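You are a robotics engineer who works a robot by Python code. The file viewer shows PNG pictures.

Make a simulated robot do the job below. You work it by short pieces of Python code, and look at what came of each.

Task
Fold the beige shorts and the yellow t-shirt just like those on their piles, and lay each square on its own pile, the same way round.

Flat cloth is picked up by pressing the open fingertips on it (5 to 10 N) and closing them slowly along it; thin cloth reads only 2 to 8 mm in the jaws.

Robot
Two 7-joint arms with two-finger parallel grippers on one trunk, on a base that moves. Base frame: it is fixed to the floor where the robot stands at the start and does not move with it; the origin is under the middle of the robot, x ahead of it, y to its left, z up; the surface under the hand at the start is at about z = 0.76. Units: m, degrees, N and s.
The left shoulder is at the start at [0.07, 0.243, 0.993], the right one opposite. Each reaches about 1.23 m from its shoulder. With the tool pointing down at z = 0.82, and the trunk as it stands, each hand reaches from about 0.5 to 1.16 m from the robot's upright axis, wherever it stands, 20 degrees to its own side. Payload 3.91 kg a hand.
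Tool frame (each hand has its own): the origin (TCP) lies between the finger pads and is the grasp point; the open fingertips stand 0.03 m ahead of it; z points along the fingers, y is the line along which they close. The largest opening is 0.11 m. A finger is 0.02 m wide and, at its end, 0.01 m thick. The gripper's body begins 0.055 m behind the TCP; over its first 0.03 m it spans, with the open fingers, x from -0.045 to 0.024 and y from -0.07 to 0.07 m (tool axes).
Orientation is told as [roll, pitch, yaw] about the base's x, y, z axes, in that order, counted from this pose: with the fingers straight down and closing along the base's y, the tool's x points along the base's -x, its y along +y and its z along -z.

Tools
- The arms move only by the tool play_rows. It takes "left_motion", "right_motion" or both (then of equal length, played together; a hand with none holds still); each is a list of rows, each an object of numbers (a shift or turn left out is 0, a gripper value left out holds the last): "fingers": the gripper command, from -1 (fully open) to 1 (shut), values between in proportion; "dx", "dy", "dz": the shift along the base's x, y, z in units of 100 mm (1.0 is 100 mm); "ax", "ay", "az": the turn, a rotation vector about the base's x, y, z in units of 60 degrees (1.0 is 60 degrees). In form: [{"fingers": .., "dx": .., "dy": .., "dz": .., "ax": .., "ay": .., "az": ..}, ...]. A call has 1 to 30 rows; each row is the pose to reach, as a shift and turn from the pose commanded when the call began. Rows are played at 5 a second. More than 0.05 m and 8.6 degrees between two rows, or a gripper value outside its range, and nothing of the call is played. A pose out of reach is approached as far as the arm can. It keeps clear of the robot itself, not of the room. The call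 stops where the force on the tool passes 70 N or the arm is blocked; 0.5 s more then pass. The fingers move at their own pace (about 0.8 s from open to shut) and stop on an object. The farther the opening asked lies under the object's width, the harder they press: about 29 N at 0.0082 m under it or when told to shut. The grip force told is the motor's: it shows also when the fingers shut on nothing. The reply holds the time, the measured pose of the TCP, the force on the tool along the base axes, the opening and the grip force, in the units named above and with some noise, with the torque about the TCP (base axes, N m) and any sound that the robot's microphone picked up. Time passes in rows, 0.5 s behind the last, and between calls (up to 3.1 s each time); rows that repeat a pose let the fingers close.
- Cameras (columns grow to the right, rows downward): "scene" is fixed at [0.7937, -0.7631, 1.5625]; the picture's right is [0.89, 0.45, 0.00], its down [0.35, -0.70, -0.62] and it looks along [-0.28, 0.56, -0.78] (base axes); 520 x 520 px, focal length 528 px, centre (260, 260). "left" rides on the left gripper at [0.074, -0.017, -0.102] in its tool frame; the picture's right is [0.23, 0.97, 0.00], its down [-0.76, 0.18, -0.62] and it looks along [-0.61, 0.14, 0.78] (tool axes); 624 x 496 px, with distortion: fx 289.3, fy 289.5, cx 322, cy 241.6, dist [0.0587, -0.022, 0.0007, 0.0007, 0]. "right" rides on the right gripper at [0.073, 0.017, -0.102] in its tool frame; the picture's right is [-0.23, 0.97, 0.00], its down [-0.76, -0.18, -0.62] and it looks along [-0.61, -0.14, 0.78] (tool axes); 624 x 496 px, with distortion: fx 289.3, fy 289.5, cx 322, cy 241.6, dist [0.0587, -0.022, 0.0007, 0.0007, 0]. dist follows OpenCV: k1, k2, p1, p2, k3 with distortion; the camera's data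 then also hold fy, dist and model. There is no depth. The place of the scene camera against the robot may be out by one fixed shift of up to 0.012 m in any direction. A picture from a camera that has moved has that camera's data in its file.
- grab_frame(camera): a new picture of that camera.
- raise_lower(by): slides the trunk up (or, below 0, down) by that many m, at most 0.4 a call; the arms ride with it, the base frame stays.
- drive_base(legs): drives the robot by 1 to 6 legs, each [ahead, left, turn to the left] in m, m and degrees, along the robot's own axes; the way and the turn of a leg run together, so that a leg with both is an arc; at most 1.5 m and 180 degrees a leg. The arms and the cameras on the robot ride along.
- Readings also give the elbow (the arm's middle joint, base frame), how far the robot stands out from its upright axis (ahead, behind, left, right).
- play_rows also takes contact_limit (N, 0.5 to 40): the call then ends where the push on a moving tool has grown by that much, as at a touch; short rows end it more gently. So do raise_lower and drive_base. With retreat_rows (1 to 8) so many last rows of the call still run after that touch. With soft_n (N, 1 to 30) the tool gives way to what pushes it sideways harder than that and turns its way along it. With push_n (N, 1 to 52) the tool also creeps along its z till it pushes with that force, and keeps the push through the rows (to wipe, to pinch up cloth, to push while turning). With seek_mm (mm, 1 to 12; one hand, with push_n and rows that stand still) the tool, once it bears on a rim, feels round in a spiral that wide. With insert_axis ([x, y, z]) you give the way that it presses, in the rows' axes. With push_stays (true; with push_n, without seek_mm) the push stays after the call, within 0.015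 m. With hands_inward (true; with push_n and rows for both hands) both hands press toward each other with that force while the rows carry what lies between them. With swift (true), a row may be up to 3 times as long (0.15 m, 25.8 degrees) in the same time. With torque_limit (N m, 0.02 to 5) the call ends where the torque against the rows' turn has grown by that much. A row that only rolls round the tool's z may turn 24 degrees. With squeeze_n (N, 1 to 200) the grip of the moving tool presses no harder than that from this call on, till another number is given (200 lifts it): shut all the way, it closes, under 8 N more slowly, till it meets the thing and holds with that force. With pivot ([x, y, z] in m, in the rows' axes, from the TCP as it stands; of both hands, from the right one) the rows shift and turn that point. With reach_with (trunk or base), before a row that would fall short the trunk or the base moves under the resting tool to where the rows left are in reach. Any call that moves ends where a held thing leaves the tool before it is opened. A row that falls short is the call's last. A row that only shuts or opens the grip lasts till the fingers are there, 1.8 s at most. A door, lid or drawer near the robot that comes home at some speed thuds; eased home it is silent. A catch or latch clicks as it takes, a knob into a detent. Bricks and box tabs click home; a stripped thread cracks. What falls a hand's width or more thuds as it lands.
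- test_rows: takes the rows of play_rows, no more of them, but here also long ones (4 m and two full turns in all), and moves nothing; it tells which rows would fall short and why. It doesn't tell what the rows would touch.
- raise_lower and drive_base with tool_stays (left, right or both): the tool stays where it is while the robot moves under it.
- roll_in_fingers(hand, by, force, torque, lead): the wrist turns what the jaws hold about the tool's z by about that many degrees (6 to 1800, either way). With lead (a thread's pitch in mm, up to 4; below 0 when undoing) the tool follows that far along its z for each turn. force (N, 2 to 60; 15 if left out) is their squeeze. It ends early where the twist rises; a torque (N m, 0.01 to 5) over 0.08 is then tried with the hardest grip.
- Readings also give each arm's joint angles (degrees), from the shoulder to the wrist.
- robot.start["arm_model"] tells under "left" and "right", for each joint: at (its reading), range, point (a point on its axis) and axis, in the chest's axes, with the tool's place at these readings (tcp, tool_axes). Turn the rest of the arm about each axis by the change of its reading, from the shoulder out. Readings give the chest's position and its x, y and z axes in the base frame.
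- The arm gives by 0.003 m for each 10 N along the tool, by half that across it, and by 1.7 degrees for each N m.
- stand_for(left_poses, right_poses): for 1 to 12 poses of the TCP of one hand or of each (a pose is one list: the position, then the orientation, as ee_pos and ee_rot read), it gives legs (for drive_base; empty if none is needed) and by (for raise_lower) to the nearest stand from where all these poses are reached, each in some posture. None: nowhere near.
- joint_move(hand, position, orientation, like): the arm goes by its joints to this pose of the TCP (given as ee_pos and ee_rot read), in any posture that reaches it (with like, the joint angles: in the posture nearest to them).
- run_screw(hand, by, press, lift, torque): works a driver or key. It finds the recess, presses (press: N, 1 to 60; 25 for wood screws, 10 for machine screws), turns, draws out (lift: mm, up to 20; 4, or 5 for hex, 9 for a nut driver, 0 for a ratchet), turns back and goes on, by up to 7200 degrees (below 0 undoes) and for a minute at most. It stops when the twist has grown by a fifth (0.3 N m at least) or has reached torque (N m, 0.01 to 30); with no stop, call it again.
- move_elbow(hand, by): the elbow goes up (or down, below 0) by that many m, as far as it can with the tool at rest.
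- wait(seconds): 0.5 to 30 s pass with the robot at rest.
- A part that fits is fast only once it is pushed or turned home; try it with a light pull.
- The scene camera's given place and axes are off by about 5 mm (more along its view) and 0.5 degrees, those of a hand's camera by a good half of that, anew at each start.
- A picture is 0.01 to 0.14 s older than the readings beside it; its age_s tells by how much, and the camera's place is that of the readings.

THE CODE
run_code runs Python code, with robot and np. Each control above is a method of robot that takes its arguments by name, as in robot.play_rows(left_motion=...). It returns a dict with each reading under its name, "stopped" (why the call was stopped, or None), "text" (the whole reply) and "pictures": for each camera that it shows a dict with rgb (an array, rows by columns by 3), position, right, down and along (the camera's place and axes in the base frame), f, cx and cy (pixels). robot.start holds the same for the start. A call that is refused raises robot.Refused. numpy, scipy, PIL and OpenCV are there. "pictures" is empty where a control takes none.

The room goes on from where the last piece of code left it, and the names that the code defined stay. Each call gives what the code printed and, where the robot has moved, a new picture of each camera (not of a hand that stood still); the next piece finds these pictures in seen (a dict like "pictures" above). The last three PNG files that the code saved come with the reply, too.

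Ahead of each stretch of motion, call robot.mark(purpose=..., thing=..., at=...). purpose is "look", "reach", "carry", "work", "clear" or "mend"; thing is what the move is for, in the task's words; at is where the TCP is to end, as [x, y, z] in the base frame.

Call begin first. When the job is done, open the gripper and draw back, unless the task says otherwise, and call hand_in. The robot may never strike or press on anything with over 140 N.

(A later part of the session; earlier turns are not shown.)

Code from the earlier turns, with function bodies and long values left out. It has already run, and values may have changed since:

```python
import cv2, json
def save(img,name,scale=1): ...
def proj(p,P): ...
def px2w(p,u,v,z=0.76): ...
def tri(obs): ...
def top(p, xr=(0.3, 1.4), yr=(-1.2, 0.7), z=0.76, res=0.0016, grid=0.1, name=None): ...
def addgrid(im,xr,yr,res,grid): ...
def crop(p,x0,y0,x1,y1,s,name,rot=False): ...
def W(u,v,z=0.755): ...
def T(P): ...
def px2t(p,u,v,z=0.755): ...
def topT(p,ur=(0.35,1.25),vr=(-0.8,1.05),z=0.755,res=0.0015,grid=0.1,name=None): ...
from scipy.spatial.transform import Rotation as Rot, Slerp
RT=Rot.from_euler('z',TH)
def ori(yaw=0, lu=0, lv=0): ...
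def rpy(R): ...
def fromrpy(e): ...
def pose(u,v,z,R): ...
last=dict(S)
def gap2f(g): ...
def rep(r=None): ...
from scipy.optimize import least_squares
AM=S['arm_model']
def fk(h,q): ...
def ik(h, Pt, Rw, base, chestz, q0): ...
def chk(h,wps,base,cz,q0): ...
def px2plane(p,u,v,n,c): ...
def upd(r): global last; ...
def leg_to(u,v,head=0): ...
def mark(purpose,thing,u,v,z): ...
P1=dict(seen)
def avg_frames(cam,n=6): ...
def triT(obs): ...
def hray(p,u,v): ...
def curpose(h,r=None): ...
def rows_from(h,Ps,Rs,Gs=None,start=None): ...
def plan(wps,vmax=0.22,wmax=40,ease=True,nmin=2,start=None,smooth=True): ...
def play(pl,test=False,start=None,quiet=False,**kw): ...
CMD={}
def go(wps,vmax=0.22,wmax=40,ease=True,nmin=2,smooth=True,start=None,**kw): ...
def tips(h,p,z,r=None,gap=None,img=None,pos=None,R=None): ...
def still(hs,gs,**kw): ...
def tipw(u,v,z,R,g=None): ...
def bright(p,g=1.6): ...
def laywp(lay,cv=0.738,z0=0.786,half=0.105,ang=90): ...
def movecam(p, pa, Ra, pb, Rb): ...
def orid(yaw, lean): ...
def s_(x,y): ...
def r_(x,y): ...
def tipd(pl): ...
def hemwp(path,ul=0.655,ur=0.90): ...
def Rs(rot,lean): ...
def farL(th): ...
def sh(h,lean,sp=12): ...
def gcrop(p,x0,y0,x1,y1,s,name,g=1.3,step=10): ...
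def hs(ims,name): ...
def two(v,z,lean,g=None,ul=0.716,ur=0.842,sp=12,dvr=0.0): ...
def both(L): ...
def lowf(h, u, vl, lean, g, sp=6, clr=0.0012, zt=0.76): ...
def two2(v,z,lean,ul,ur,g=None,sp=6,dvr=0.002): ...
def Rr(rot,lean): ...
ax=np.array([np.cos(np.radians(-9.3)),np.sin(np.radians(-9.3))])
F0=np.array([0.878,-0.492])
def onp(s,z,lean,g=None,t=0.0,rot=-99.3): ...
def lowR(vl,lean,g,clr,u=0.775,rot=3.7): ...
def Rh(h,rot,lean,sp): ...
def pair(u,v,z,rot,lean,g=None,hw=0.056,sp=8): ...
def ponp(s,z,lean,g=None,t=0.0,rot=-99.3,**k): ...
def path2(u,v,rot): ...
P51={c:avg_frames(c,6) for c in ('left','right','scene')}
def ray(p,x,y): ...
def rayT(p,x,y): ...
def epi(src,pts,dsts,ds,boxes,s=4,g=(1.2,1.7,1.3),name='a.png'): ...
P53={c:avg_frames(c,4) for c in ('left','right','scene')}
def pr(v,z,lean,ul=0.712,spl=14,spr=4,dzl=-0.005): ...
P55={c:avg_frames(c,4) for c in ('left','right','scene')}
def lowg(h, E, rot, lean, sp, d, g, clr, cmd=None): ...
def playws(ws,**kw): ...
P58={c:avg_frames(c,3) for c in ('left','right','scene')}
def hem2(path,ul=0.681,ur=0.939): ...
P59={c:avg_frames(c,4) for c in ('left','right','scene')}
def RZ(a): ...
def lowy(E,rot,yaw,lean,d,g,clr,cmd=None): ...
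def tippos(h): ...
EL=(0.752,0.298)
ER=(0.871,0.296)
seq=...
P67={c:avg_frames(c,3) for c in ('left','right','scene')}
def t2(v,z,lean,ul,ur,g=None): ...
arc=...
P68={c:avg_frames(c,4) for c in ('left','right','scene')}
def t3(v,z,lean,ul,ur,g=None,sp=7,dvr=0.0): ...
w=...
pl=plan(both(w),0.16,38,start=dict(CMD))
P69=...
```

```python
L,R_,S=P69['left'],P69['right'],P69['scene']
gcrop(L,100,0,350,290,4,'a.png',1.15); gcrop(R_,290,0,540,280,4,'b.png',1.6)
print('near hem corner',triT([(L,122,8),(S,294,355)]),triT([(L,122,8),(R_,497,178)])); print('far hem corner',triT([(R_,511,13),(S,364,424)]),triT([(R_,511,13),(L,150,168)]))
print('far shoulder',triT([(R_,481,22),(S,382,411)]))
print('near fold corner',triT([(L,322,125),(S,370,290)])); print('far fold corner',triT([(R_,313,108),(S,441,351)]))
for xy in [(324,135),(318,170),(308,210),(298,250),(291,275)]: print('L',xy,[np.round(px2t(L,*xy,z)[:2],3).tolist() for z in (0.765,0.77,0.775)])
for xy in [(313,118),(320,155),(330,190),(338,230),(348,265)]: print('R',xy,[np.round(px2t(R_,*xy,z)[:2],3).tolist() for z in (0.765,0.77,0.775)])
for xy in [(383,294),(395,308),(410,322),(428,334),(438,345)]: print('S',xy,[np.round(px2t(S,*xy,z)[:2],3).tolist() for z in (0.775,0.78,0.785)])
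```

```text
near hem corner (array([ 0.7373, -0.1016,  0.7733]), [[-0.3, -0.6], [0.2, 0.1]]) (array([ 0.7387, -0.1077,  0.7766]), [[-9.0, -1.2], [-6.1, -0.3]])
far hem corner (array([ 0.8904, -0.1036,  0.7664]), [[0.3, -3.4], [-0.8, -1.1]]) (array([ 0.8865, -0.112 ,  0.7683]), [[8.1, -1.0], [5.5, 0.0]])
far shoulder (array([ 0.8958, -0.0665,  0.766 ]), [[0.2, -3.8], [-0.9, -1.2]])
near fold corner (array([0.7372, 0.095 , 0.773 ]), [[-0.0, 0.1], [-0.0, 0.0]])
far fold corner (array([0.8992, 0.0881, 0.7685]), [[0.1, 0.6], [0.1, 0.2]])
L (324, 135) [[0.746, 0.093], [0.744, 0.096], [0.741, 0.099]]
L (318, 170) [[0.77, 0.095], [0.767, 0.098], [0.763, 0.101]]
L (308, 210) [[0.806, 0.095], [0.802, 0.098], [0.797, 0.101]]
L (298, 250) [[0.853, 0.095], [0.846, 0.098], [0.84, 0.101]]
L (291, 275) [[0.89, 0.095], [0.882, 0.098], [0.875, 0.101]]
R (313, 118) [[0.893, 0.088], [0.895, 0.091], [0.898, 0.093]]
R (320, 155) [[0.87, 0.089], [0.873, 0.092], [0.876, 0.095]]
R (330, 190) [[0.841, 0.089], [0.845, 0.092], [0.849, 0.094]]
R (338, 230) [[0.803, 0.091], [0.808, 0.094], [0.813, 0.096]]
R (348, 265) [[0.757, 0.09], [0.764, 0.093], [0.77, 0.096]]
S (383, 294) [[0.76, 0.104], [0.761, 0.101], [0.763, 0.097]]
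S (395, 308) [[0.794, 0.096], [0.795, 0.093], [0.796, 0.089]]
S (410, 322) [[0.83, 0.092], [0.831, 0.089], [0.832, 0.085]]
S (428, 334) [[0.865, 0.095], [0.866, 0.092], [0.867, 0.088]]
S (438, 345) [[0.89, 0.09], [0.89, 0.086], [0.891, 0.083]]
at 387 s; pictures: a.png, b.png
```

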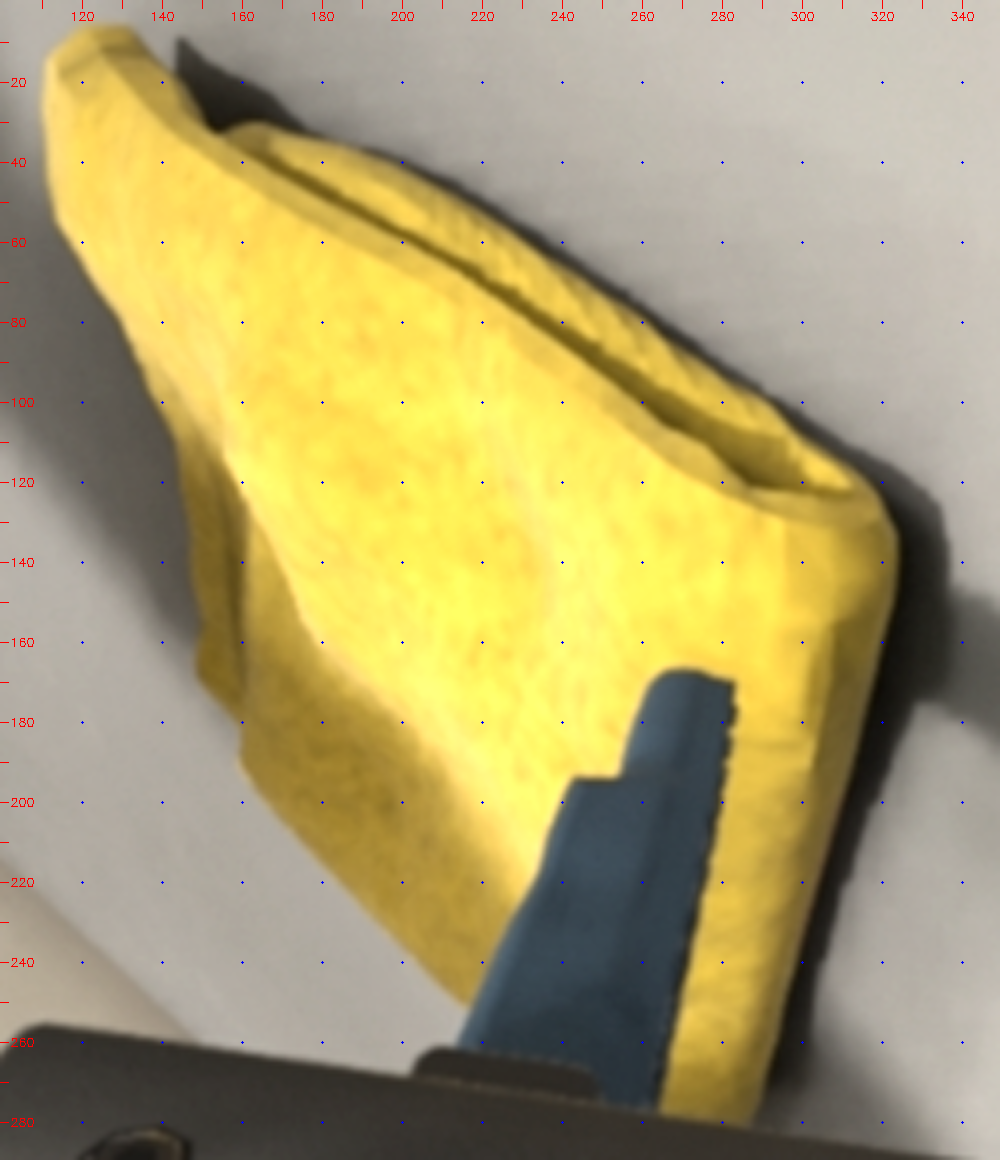

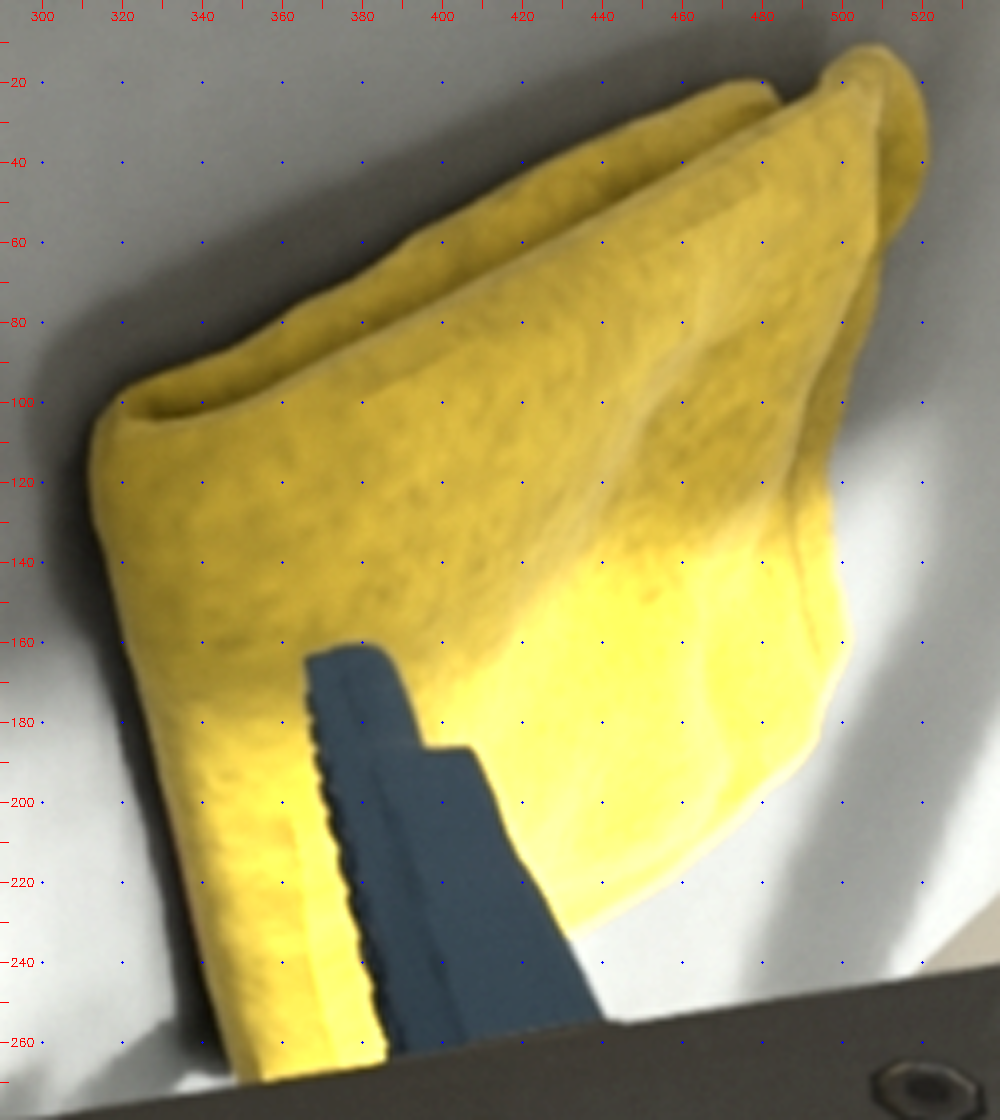

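```python
a=topT(bright(P58['left'],1.3),(0.83,1.11),(-0.65,-0.37),0.793,0.0004,0.05); b=topT(bright(P1['right'],1.4),(0.83,1.11),(-0.65,-0.37),0.793,0.0004,0.05); c=topT(bright(P53['left'],1.5),(0.83,1.11),(-0.65,-0.37),0.793,0.0004,0.05)
hs([a,b,c],'a.png')
def zc(p,x0,y0,x1,y1,s,g): return cv2.resize(bright(p,g)['rgb'][y0:y1,x0:x1],None,fx=s,fy=s,interpolation=cv2.INTER_CUBIC)
hs([zc(P59['left'],15,60,95,190,7,1.5),zc(P55['left'],0,10,90,140,7,1.5),zc(P69['left'],0,35,70,170,7,1.5)],'b.png')
hs([zc(P53['left'],25,75,185,175,7,1.7),zc(P51['left'],150,0,240,100,7,1.5)],'c.png')
for k in (51,53,55,58,59,69): print(k,np.round(T(np.array(globals()[f'P{k}']['left']['position'])),3))
```

```text
51 [0.537 0.188 1.127]
53 [0.614 0.161 1.052]
55 [0.608 0.231 0.875]
58 [ 0.612 -0.168  1.328]
59 [0.607 0.374 0.884]
69 [0.665 0.183 0.915]
at 387 s; pictures: b.png, c.png
```

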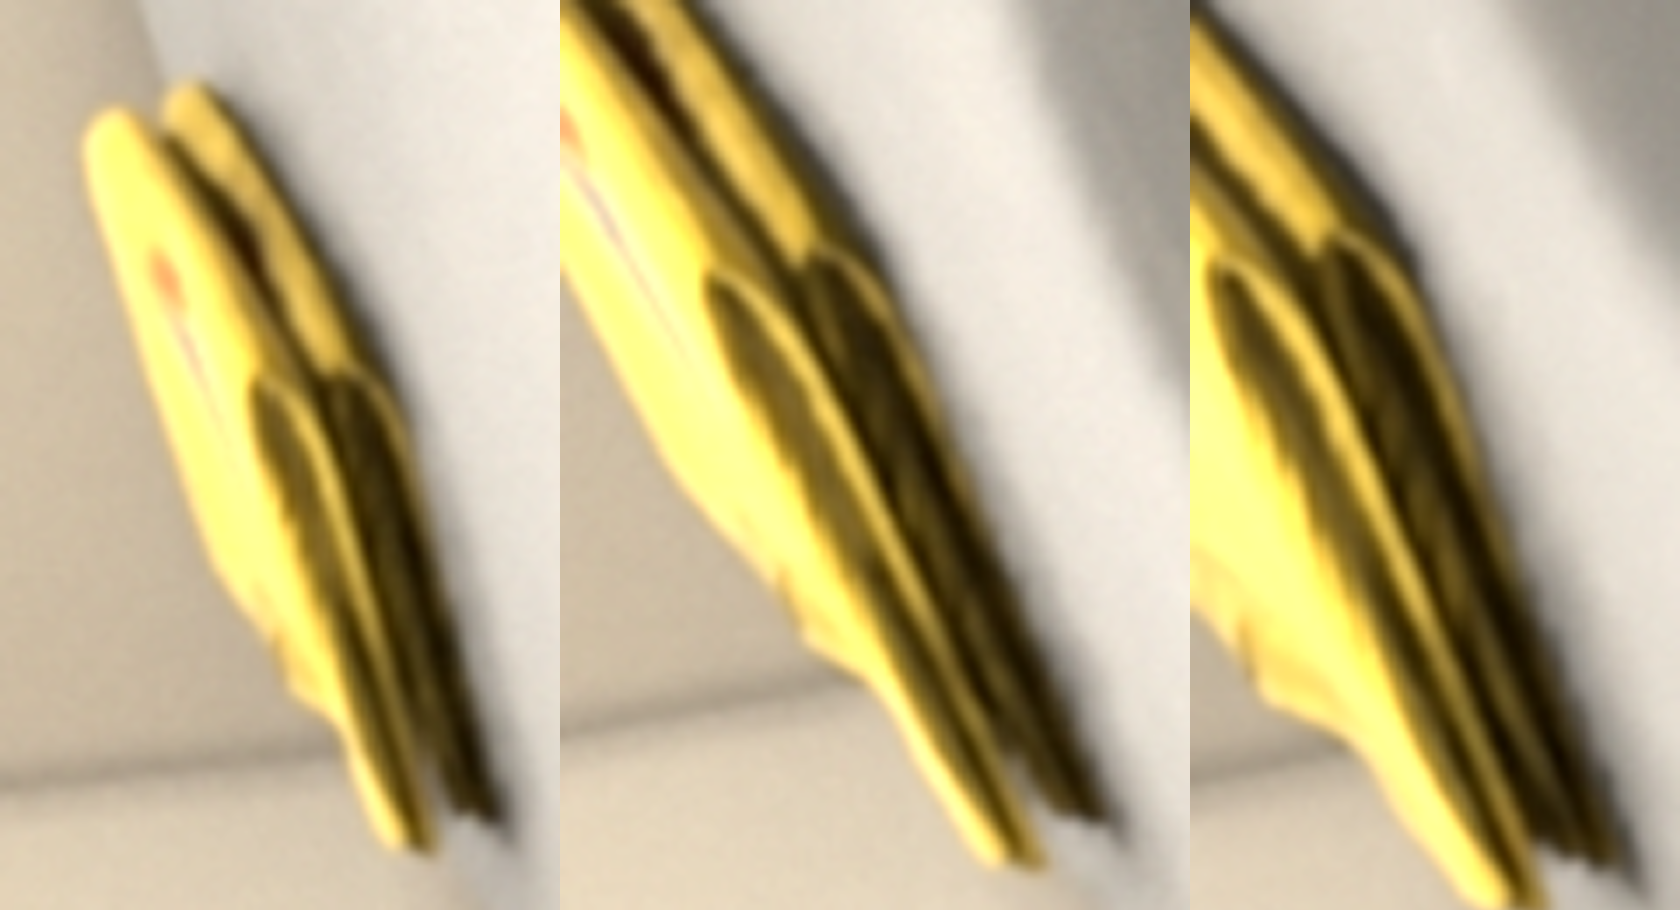

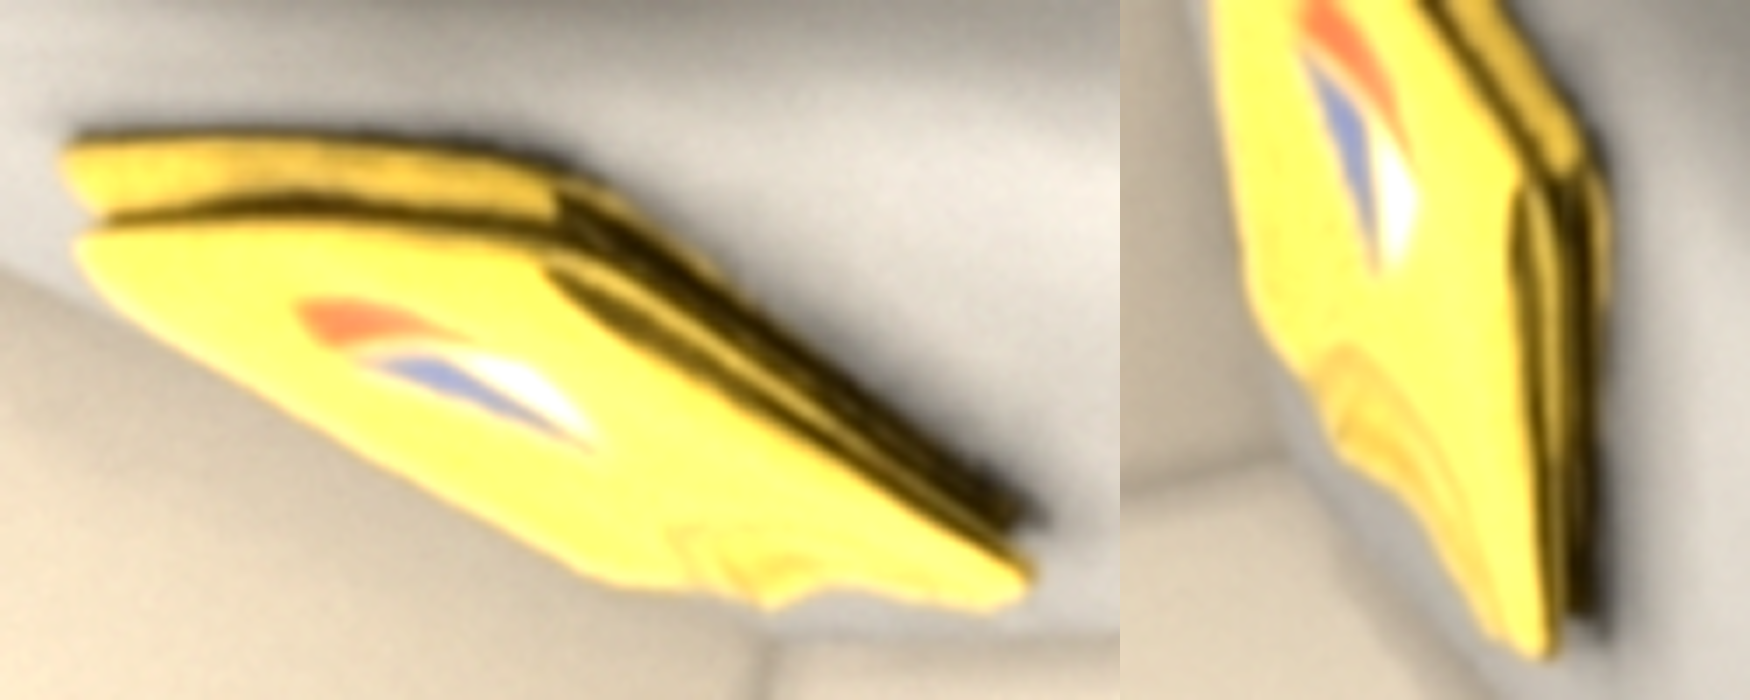

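```python
hs([a,b],'a.png')
HW=0.061; SP=7
def PP(u,v,z,rot,lean,g=None): return pair(u,v,z,rot,lean,g,hw=HW,sp=SP)
def PO(s,z,lean,g=None,t=0.0,rot=-99.3): return ponp(s,z,lean,g,t,rot,hw=HW,sp=SP)
lift=[PP(0.818,0.062,0.835,-3,-30),PP(0.818,0.01,0.915,-3,-16),PP(0.822,-0.065,0.985,-8,0),PP(0.845,-0.15,1.03,-22,16)]
carry=[PP(0.89,-0.26,1.04,-48,32),PP(0.96,-0.40,1.04,-78,41),PO(0.14,1.025,44)]
lay=[PO(0.135,0.975,45),PO(0.085,0.92,47),PO(0.035,0.865,50),PO(0.005,0.815,52)]
qs={}
for h,i in (('left',0),('right',1)):
    q=np.array(last[h+'_joint angles'],float)
    for w in lift: q,ep,er,el=ik(h,w[i][0],w[i][1],(0.118,0.21,-0.6),1.28,q)
    qs[h]=q; print(h,'after lift',np.round(q),np.round(el,2))
for base in [(0.118,0.21,-35),(0.13,0.17,-32)]:
    print(base)
    for h,i in (('left',0),('right',1)):
        q=qs[h]
        for f in (0.33,0.66): q,ep,er,el=ik(h,lift[-1][i][0],lift[-1][i][1],(0.118+(base[0]-0.118)*f,0.21+(base[1]-0.21)*f,base[2]*f),1.28,q)
        chk(h,[(w[i][0],w[i][1]) for w in lift[-1:]+carry+lay],base,1.28,q); print()
```

```text
left after lift [  96.  -10. -102.   82.  -94.   91. -111.] [0.72 0.32 1.33]
right after lift [  91.   61.  -96.   97.  105.  -76. -127.] [ 0.47 -0.49  1.29]
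(0.118, 0.21, -35)
   left [ 0.78 -0.13  1.06] [  99   31 -107  106  -93   92  -95] err 0.0 0.0 [0.85 0.3  1.35]
   left [ 0.84 -0.22  1.07] [ 102   19 -114   93 -102   94 -123] err 0.0 0.0 [0.82 0.2  1.38]
   left [ 0.93 -0.34  1.06] [ 102   11 -119   76 -114   77 -154] err 0.0 0.0 [0.79 0.13 1.38]
   left [ 1.01 -0.45  1.05] [ 106   -3 -144   58  -98   43 -169] err 9.3 3.0 [0.72 0.02 1.4 ]
   left [ 1.   -0.45  1.  ] [ 102   -4 -144   55 -100   43 -169] err 3.7 1.2 [0.72 0.01 1.37]
   left [ 0.95 -0.44  0.94] [ 100   -5 -144   61 -109   46 -159] err 0.0 0.0 [0.72 0.01 1.35]
   left [ 0.9  -0.43  0.88] [  98   -6 -144   65 -120   50 -147] err 0.0 0.0 [ 0.71 -0.    1.33]
   left [ 0.87 -0.43  0.83] [  94   -7 -144   66 -126   53 -142] err 0.0 0.0 [ 0.7  -0.01  1.29]

   right [ 0.9  -0.18  1.06] [  89   13  -94   71  108  -80 -138] err 0.0 0.0 [ 0.43 -0.4   1.28]
   right [ 0.92 -0.32  1.07] [  85   22  -88   68  111  -66 -129] err 0.0 0.0 [ 0.37 -0.46  1.24]
   right [ 0.95 -0.47  1.06] [  84   25  -88   60  106  -49 -113] err 0.0 0.0 [ 0.34 -0.48  1.23]
   right [ 0.99 -0.58  1.05] [ 84  21 -92  46 100 -41 -99] err 0.0 0.0 [ 0.37 -0.46  1.23]
   right [ 0.98 -0.57  1.  ] [  81   21  -92   47  100  -37 -100] err 0.0 0.0 [ 0.36 -0.46  1.21]
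   right [ 0.93 -0.57  0.94] [ 79  28 -95  58  95 -30 -94] err 0.0 0.0 [ 0.31 -0.49  1.19]
   right [ 0.88 -0.56  0.88] [ 75  33 -97  66  88 -22 -87] err 0.0 0.0 [ 0.26 -0.51  1.16]
   right [ 0.85 -0.55  0.83] [ 72  35 -98  68  83 -16 -84] err 0.0 0.0 [ 0.24 -0.51  1.14]

(0.13, 0.17, -32)
   left [ 0.78 -0.13  1.06] [ 100   31 -107  109  -94   92  -94] err 0.0 0.0 [0.86 0.3  1.35]
   left [ 0.84 -0.22  1.07] [ 103   19 -113   97 -102   94 -122] err 0.0 0.0 [0.83 0.19 1.39]
   left [ 0.93 -0.34  1.06] [ 103   11 -118   81 -114   77 -152] err 0.0 0.0 [0.81 0.12 1.39]
   left [ 1.01 -0.45  1.05] [ 108   -4 -144   62  -98   43 -169] err 3.6 1.2 [0.73 0.01 1.42]
   left [ 1.   -0.45  1.  ] [ 104   -5 -144   60 -101   43 -167] err 0.0 0.0 [0.73 0.   1.39]
   left [ 0.95 -0.44  0.94] [ 103   -6 -144   67 -112   46 -154] err 0.0 0.0 [ 0.73 -0.    1.37]
   left [ 0.9  -0.43  0.88] [  99   -7 -144   71 -123   51 -143] err 0.0 0.0 [ 0.73 -0.02  1.34]
   left [ 0.87 -0.43  0.83] [  95   -8 -144   71 -129   55 -138] err 0.0 0.0 [ 0.72 -0.03  1.3 ]

   right [ 0.9  -0.18  1.06] [  89   16  -94   78  107  -78 -132] err 0.0 0.0 [ 0.45 -0.45  1.28]
   right [ 0.92 -0.32  1.07] [  85   27  -89   76  109  -63 -123] err 0.0 0.0 [ 0.38 -0.51  1.25]
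   right [ 0.95 -0.47  1.06] [  85   31  -90   70  101  -47 -104] err 0.0 0.0 [ 0.34 -0.54  1.24]
   right [ 0.99 -0.58  1.05] [ 85  29 -93  59  92 -39 -86] err 0.0 0.0 [ 0.36 -0.53  1.24]
   right [ 0.98 -0.57  1.  ] [ 82  29 -94  59  91 -35 -87] err 0.0 0.0 [ 0.35 -0.53  1.22]
   right [ 0.93 -0.57  0.94] [ 79  35 -96  68  83 -28 -79] err 0.0 0.0 [ 0.31 -0.55  1.2 ]
   right [ 0.88 -0.56  0.88] [ 74  39 -96  75  71 -22 -70] err 0.0 0.0 [ 0.26 -0.56  1.16]
   right [ 0.85 -0.55  0.83] [ 69  41 -93  77  62 -19 -65] err 0.0 0.0 [ 0.23 -0.56  1.13]
at 387 s; pictures: a.png
```

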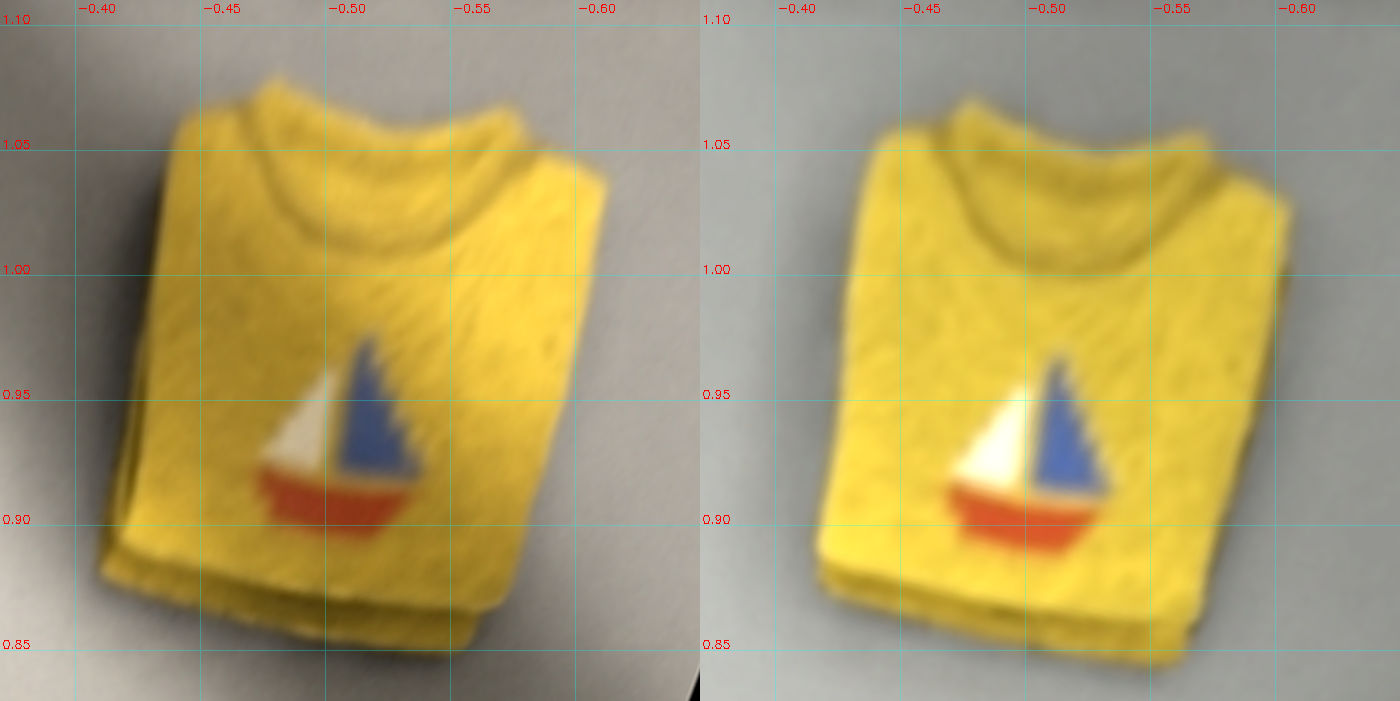

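```python
def margin(h,Pt,Rw,base,cz,q0s):
    Rb=Rot.from_euler('z',base[2],degrees=True)
    p=Rb.inv().apply(np.array(Pt)-[base[0],base[1],0])-[0.011,0,cz]; Rt=(Rb.inv()*RT.inv()*Rw).as_matrix()
    lo,hi=np.array(AM[h]['range']).T; best=(-99,None)
    for q0 in q0s:
        def f(q):
            x,R,_=fk(h,q); m=np.minimum(q-lo,hi-q)
            return np.r_[(x-p)*3000,Rot.from_matrix(R@Rt.T).as_rotvec()*1000,np.exp(-np.clip(m,-10,200)/8)]
        r=least_squares(f,q0); e=f(r.x)
        if np.linalg.norm(e[:6])<3:
            m=np.minimum(r.x-lo,hi-r.x).min()
            if m>best[0]: best=(m,np.round(r.x))
    return best
for base in [(0.118,0.21,-35),(0.13,0.17,-32),(0.14,0.15,-40)]:
  for cz in (1.28,):
    for sp in (7,18):
      for lean in (44,52,60):
        w=ponp(0.135,0.99,lean,None,0,-99.3,hw=HW,sp=sp)[0]
        m=margin('left',w[0],w[1],base,cz,[[104,-5,-140,60,-101,43,-165]])
        print(base,cz,sp,lean,round(m[0],1),m[1])
```

```text
(0.118, 0.21, -35) 1.28 7 44 -2.6 [ 102.   -3. -141.   54.  -98.   45. -175.]
(0.118, 0.21, -35) 1.28 7 52 6.8 [ 100.   -1. -136.   57. -116.   50. -165.]
(0.118, 0.21, -35) 1.28 7 60 12.8 [  97.    1. -131.   59. -131.   56. -159.]
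(0.118, 0.21, -35) 1.28 18 44 3.0 [ 103.    2. -139.   60. -107.   34. -169.]
(0.118, 0.21, -35) 1.28 18 52 11.8 [ 100.    4. -133.   62. -126.   41. -160.]
(0.118, 0.21, -35) 1.28 18 60 17.2 [  97.    6. -129.   64. -142.   47. -155.]
(0.13, 0.17, -32) 1.28 7 44 1.7 [ 104.   -2. -139.   61. -103.   46. -170.]
(0.13, 0.17, -32) 1.28 7 52 9.9 [ 101.   -0. -133.   63. -120.   52. -162.]
(0.13, 0.17, -32) 1.28 7 60 15.0 [  98.    1. -129.   65. -135.   58. -157.]
(0.13, 0.17, -32) 1.28 18 44 7.0 [ 104.    2. -137.   66. -113.   36. -165.]
(0.13, 0.17, -32) 1.28 18 52 14.3 [ 100.    5. -131.   68. -131.   43. -158.]
(0.13, 0.17, -32) 1.28 18 60 19.0 [  98.    6. -128.   70. -144.   49. -153.]
(0.14, 0.15, -40) 1.28 7 44 8.7 [ 105.   13. -134.   73. -114.   52. -163.]
(0.14, 0.15, -40) 1.28 7 52 14.3 [ 102.   14. -130.   76. -129.   58. -158.]
(0.14, 0.15, -40) 1.28 7 60 18.4 [  99.   15. -127.   77. -140.   64. -154.]
(0.14, 0.15, -40) 1.28 18 44 12.5 [ 104.   18. -132.   78. -124.   43. -159.]
(0.14, 0.15, -40) 1.28 18 52 17.5 [ 101.   19. -128.   80. -138.   49. -154.]
(0.14, 0.15, -40) 1.28 18 60 15.4 [ 100.   19. -128.   81. -149.   54. -149.]
at 387 s; pictures: none, as the robot has not moved
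```

```python
EL=(0.757,0.098); ER=(0.879,0.0925); rot=-2.3
mark('reach','corners of the fold edge of the yellow t-shirt',0.881,0.09,0.793)
r=go({'left':[lowg('left',EL,rot,-35,9,-0.018,0.045,0.005),lowg('left',EL,rot,-34,9,-0.002,0.044,0.0003)],'right':[lowg('right',ER,rot,-35,6,-0.018,0.045,0.005),lowg('right',ER,rot,-34,6,-0.002,0.044,0.0005)]},vmax=0.06,wmax=25,start=dict(CMD),quiet=True)
seq=[(0.002,0.044,0.036),(0.005,0.041,0.028),(0.008,0.035,0.021),(0.011,0.028,0.015),(0.014,0.021,0.0),(0.016,0.015,0.0),(0.018,0.009,0.0),(0.018,0.007,0.0),(0.018,0.007,0.0),(0.018,0.007,0.0)]
r=playws({'left':[lowg('left',EL,rot,-34,9,d,g,0.0005,c) for d,g,c in seq],'right':[lowg('right',ER,rot,-34,6,d,g,0.0007,c) for d,g,c in seq]},squeeze_n=20); rep()
P70={c:avg_frames(c,3) for c in ('left','right','scene')}
hs([cv2.resize(bright(P70['left'],1.2)['rgb'][60:290,200:430],None,fx=4,fy=4,interpolation=cv2.INTER_CUBIC),cv2.resize(bright(P70['right'],1.6)['rgb'][60:290,230:460],None,fx=4,fy=4,interpolation=cv2.INTER_CUBIC)],'a.png'); gcrop(P70['scene'],280,240,480,440,5,'c.png',1.25)
print(tippos('left'),tippos('right'))
```

```text
7 rows: every row is in reach
t 392.0 stopped None
left T [0.7522 0.0935 0.7958] rpyT [-34.6  -7.4   2.7] F [1.1 0.2 6. ] gap 0.0084 grip 19.9 q [67.8, 28.7, -101.3, 108.6, -124.4, 41.6, -90.1] elb [0.65 0.68 1.09]
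right T [0.8809 0.0883 0.7955] rpyT [ 33.9  -4.8 174.2] F [-0.  -0.8  4.3] gap 0.0073 grip 21.7 q [83.7, 20.6, -117.1, 86.5, 79.8, -94.1, -106.0] elb [ 0.7  -0.2   1.21]
base T [0.118 0.21 ] head -0.6 chest z 1.2832 out [0.88, 0.27, 0.55, 0.5]
[0.7561 0.0767 0.7713] [0.8771 0.0719 0.7707]
at 393 s; pictures: scene, right, left, a.png, c.png
```

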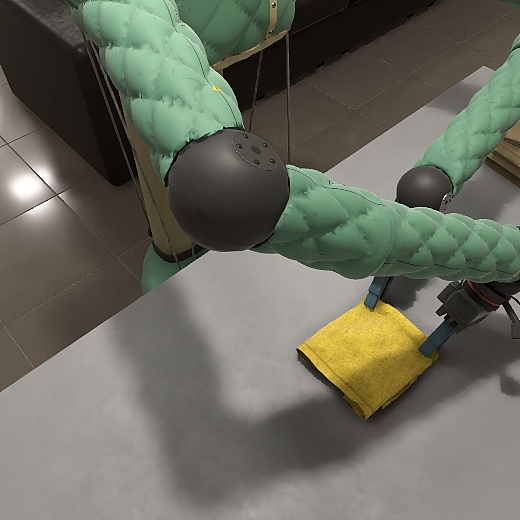

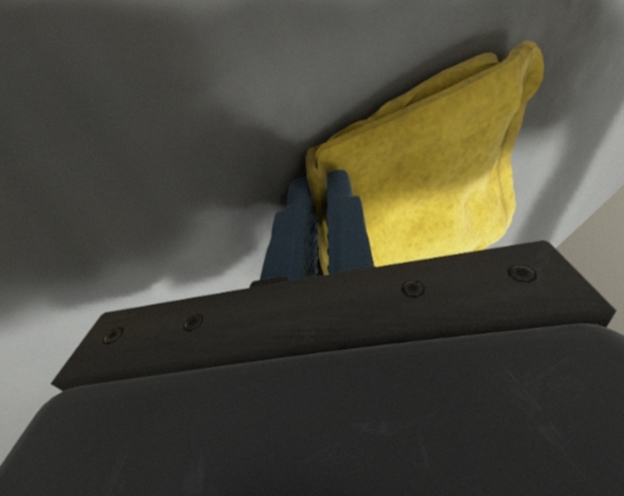

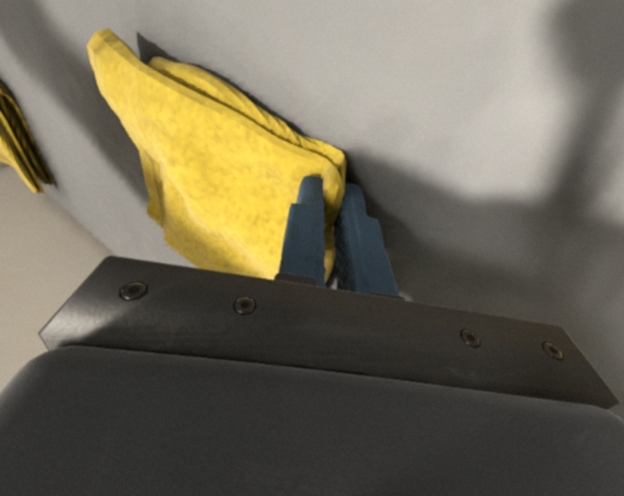

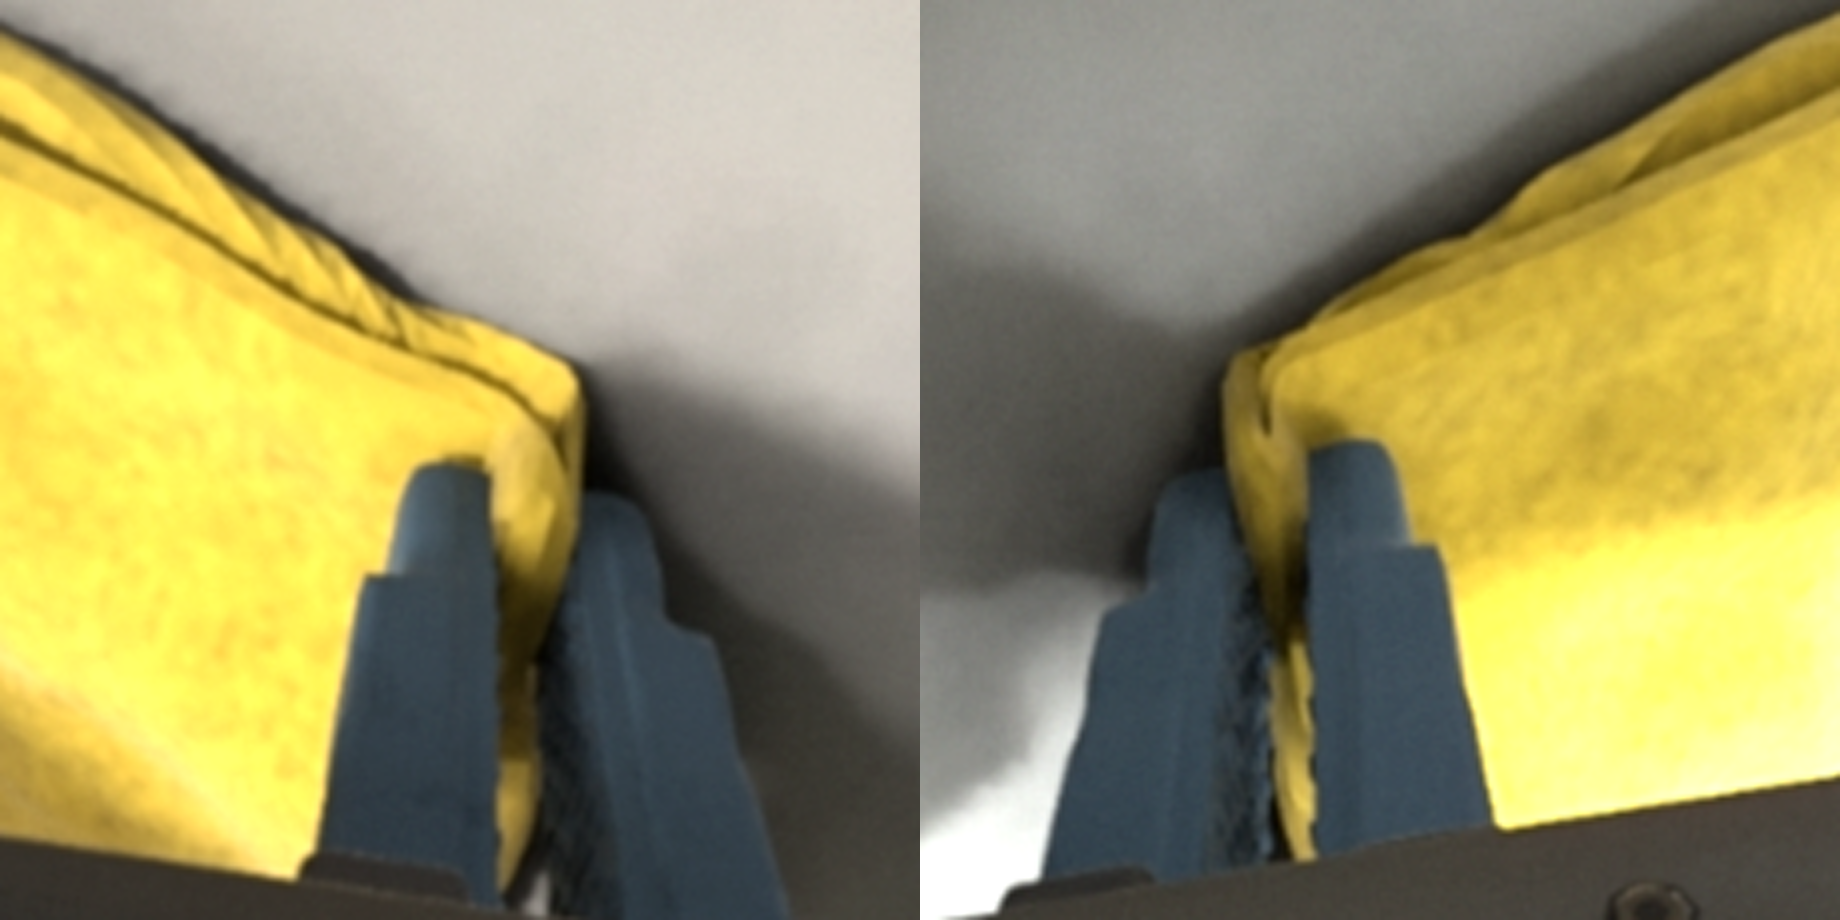

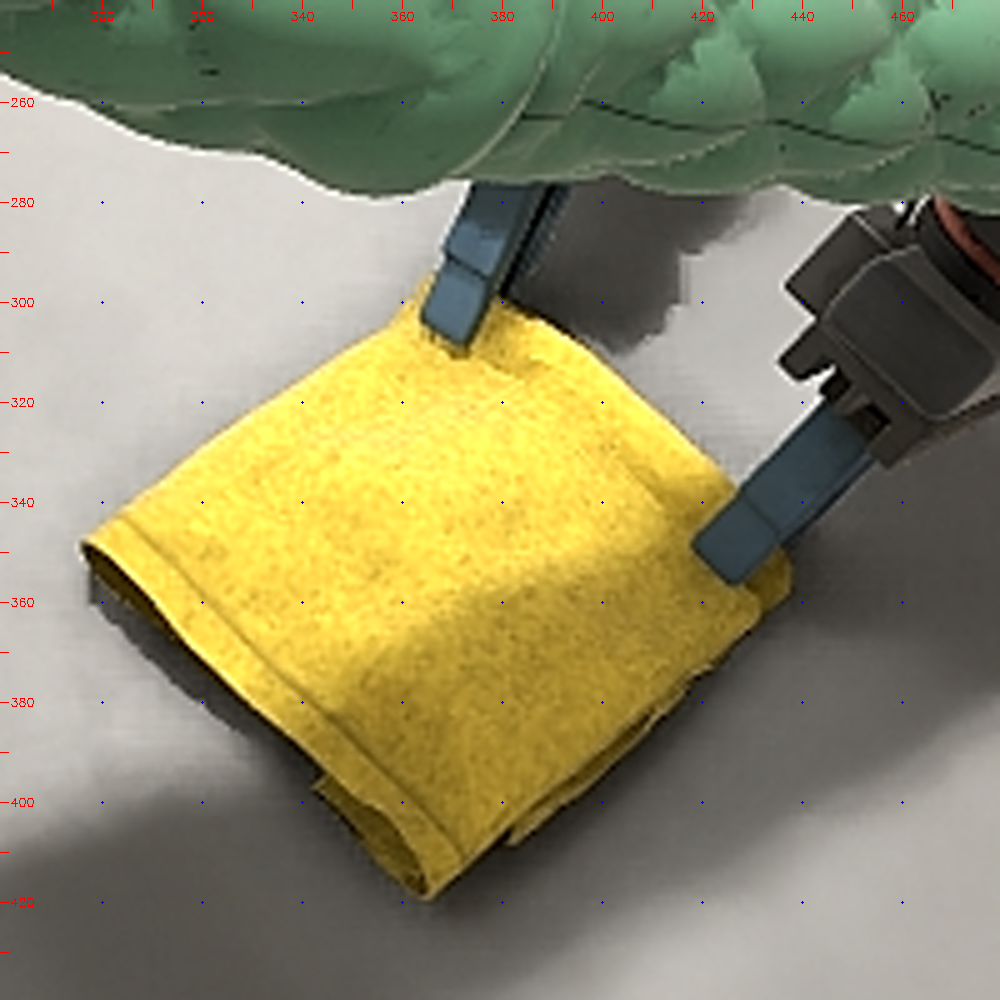

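```python
HW=0.0615
def PP(u,v,z,rot,lean,g=None):
    e=np.array([np.cos(np.radians(rot)),np.sin(np.radians(rot))])
    return tipw(u-e[0]*HW,v-e[1]*HW,z,Rh('left',rot,lean,9),g),tipw(u+e[0]*HW,v+e[1]*HW,z,Rh('right',rot,lean,6),g)
def PO(s,z,lean,g=None,t=0.0,rot=-99.3):
    p=F0+ax*s+np.array([-ax[1],ax[0]])*t; return PP(p[0],p[1],z,rot,lean,g)
lift=[PP(0.816,0.062,0.83,-2.3,-31),PP(0.816,0.015,0.905,-3,-18),PP(0.82,-0.06,0.965,-7,-2),PP(0.84,-0.14,1.015,-20,14)]
mark('carry','yellow t-shirt',0.9,-0.17,1.045)
r=go(both(lift),vmax=0.13,wmax=28,start=dict(CMD))
P71={c:avg_frames(c,3) for c in ('left','right','scene')}
hs([bright(P71['left'],1.3)['rgb'],bright(P71['right'],1.4)['rgb']],'a.png'); gcrop(P71['scene'],230,240,470,480,4,'c.png',1.35)
```

```text
17 rows: every row is in reach
t 397.1 stopped None
left T [ 0.7742 -0.1245  1.0435] rpyT [ 14.2  -8.7 -22.1] F [ 0.1 -0.2 -0.1] gap 0.0073 grip 22.2 q [95.8, -7.7, -101.6, 87.7, -96.5, 88.9, -105.0] elb [0.72 0.34 1.34]
right T [ 0.8967 -0.1687  1.0447] rpyT [-14.3  -6.  161.3] F [0.  0.  0.1] gap 0.007 grip 19.6 q [91.4, 61.6, -97.1, 100.5, 102.1, -75.1, -124.3] elb [ 0.48 -0.49  1.29]
base T [0.118 0.21 ] head -0.6 chest z 1.2872 out [0.87, 0.27, 0.31, 0.79]
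at 398 s; pictures: scene, right, left, a.png, c.png
```

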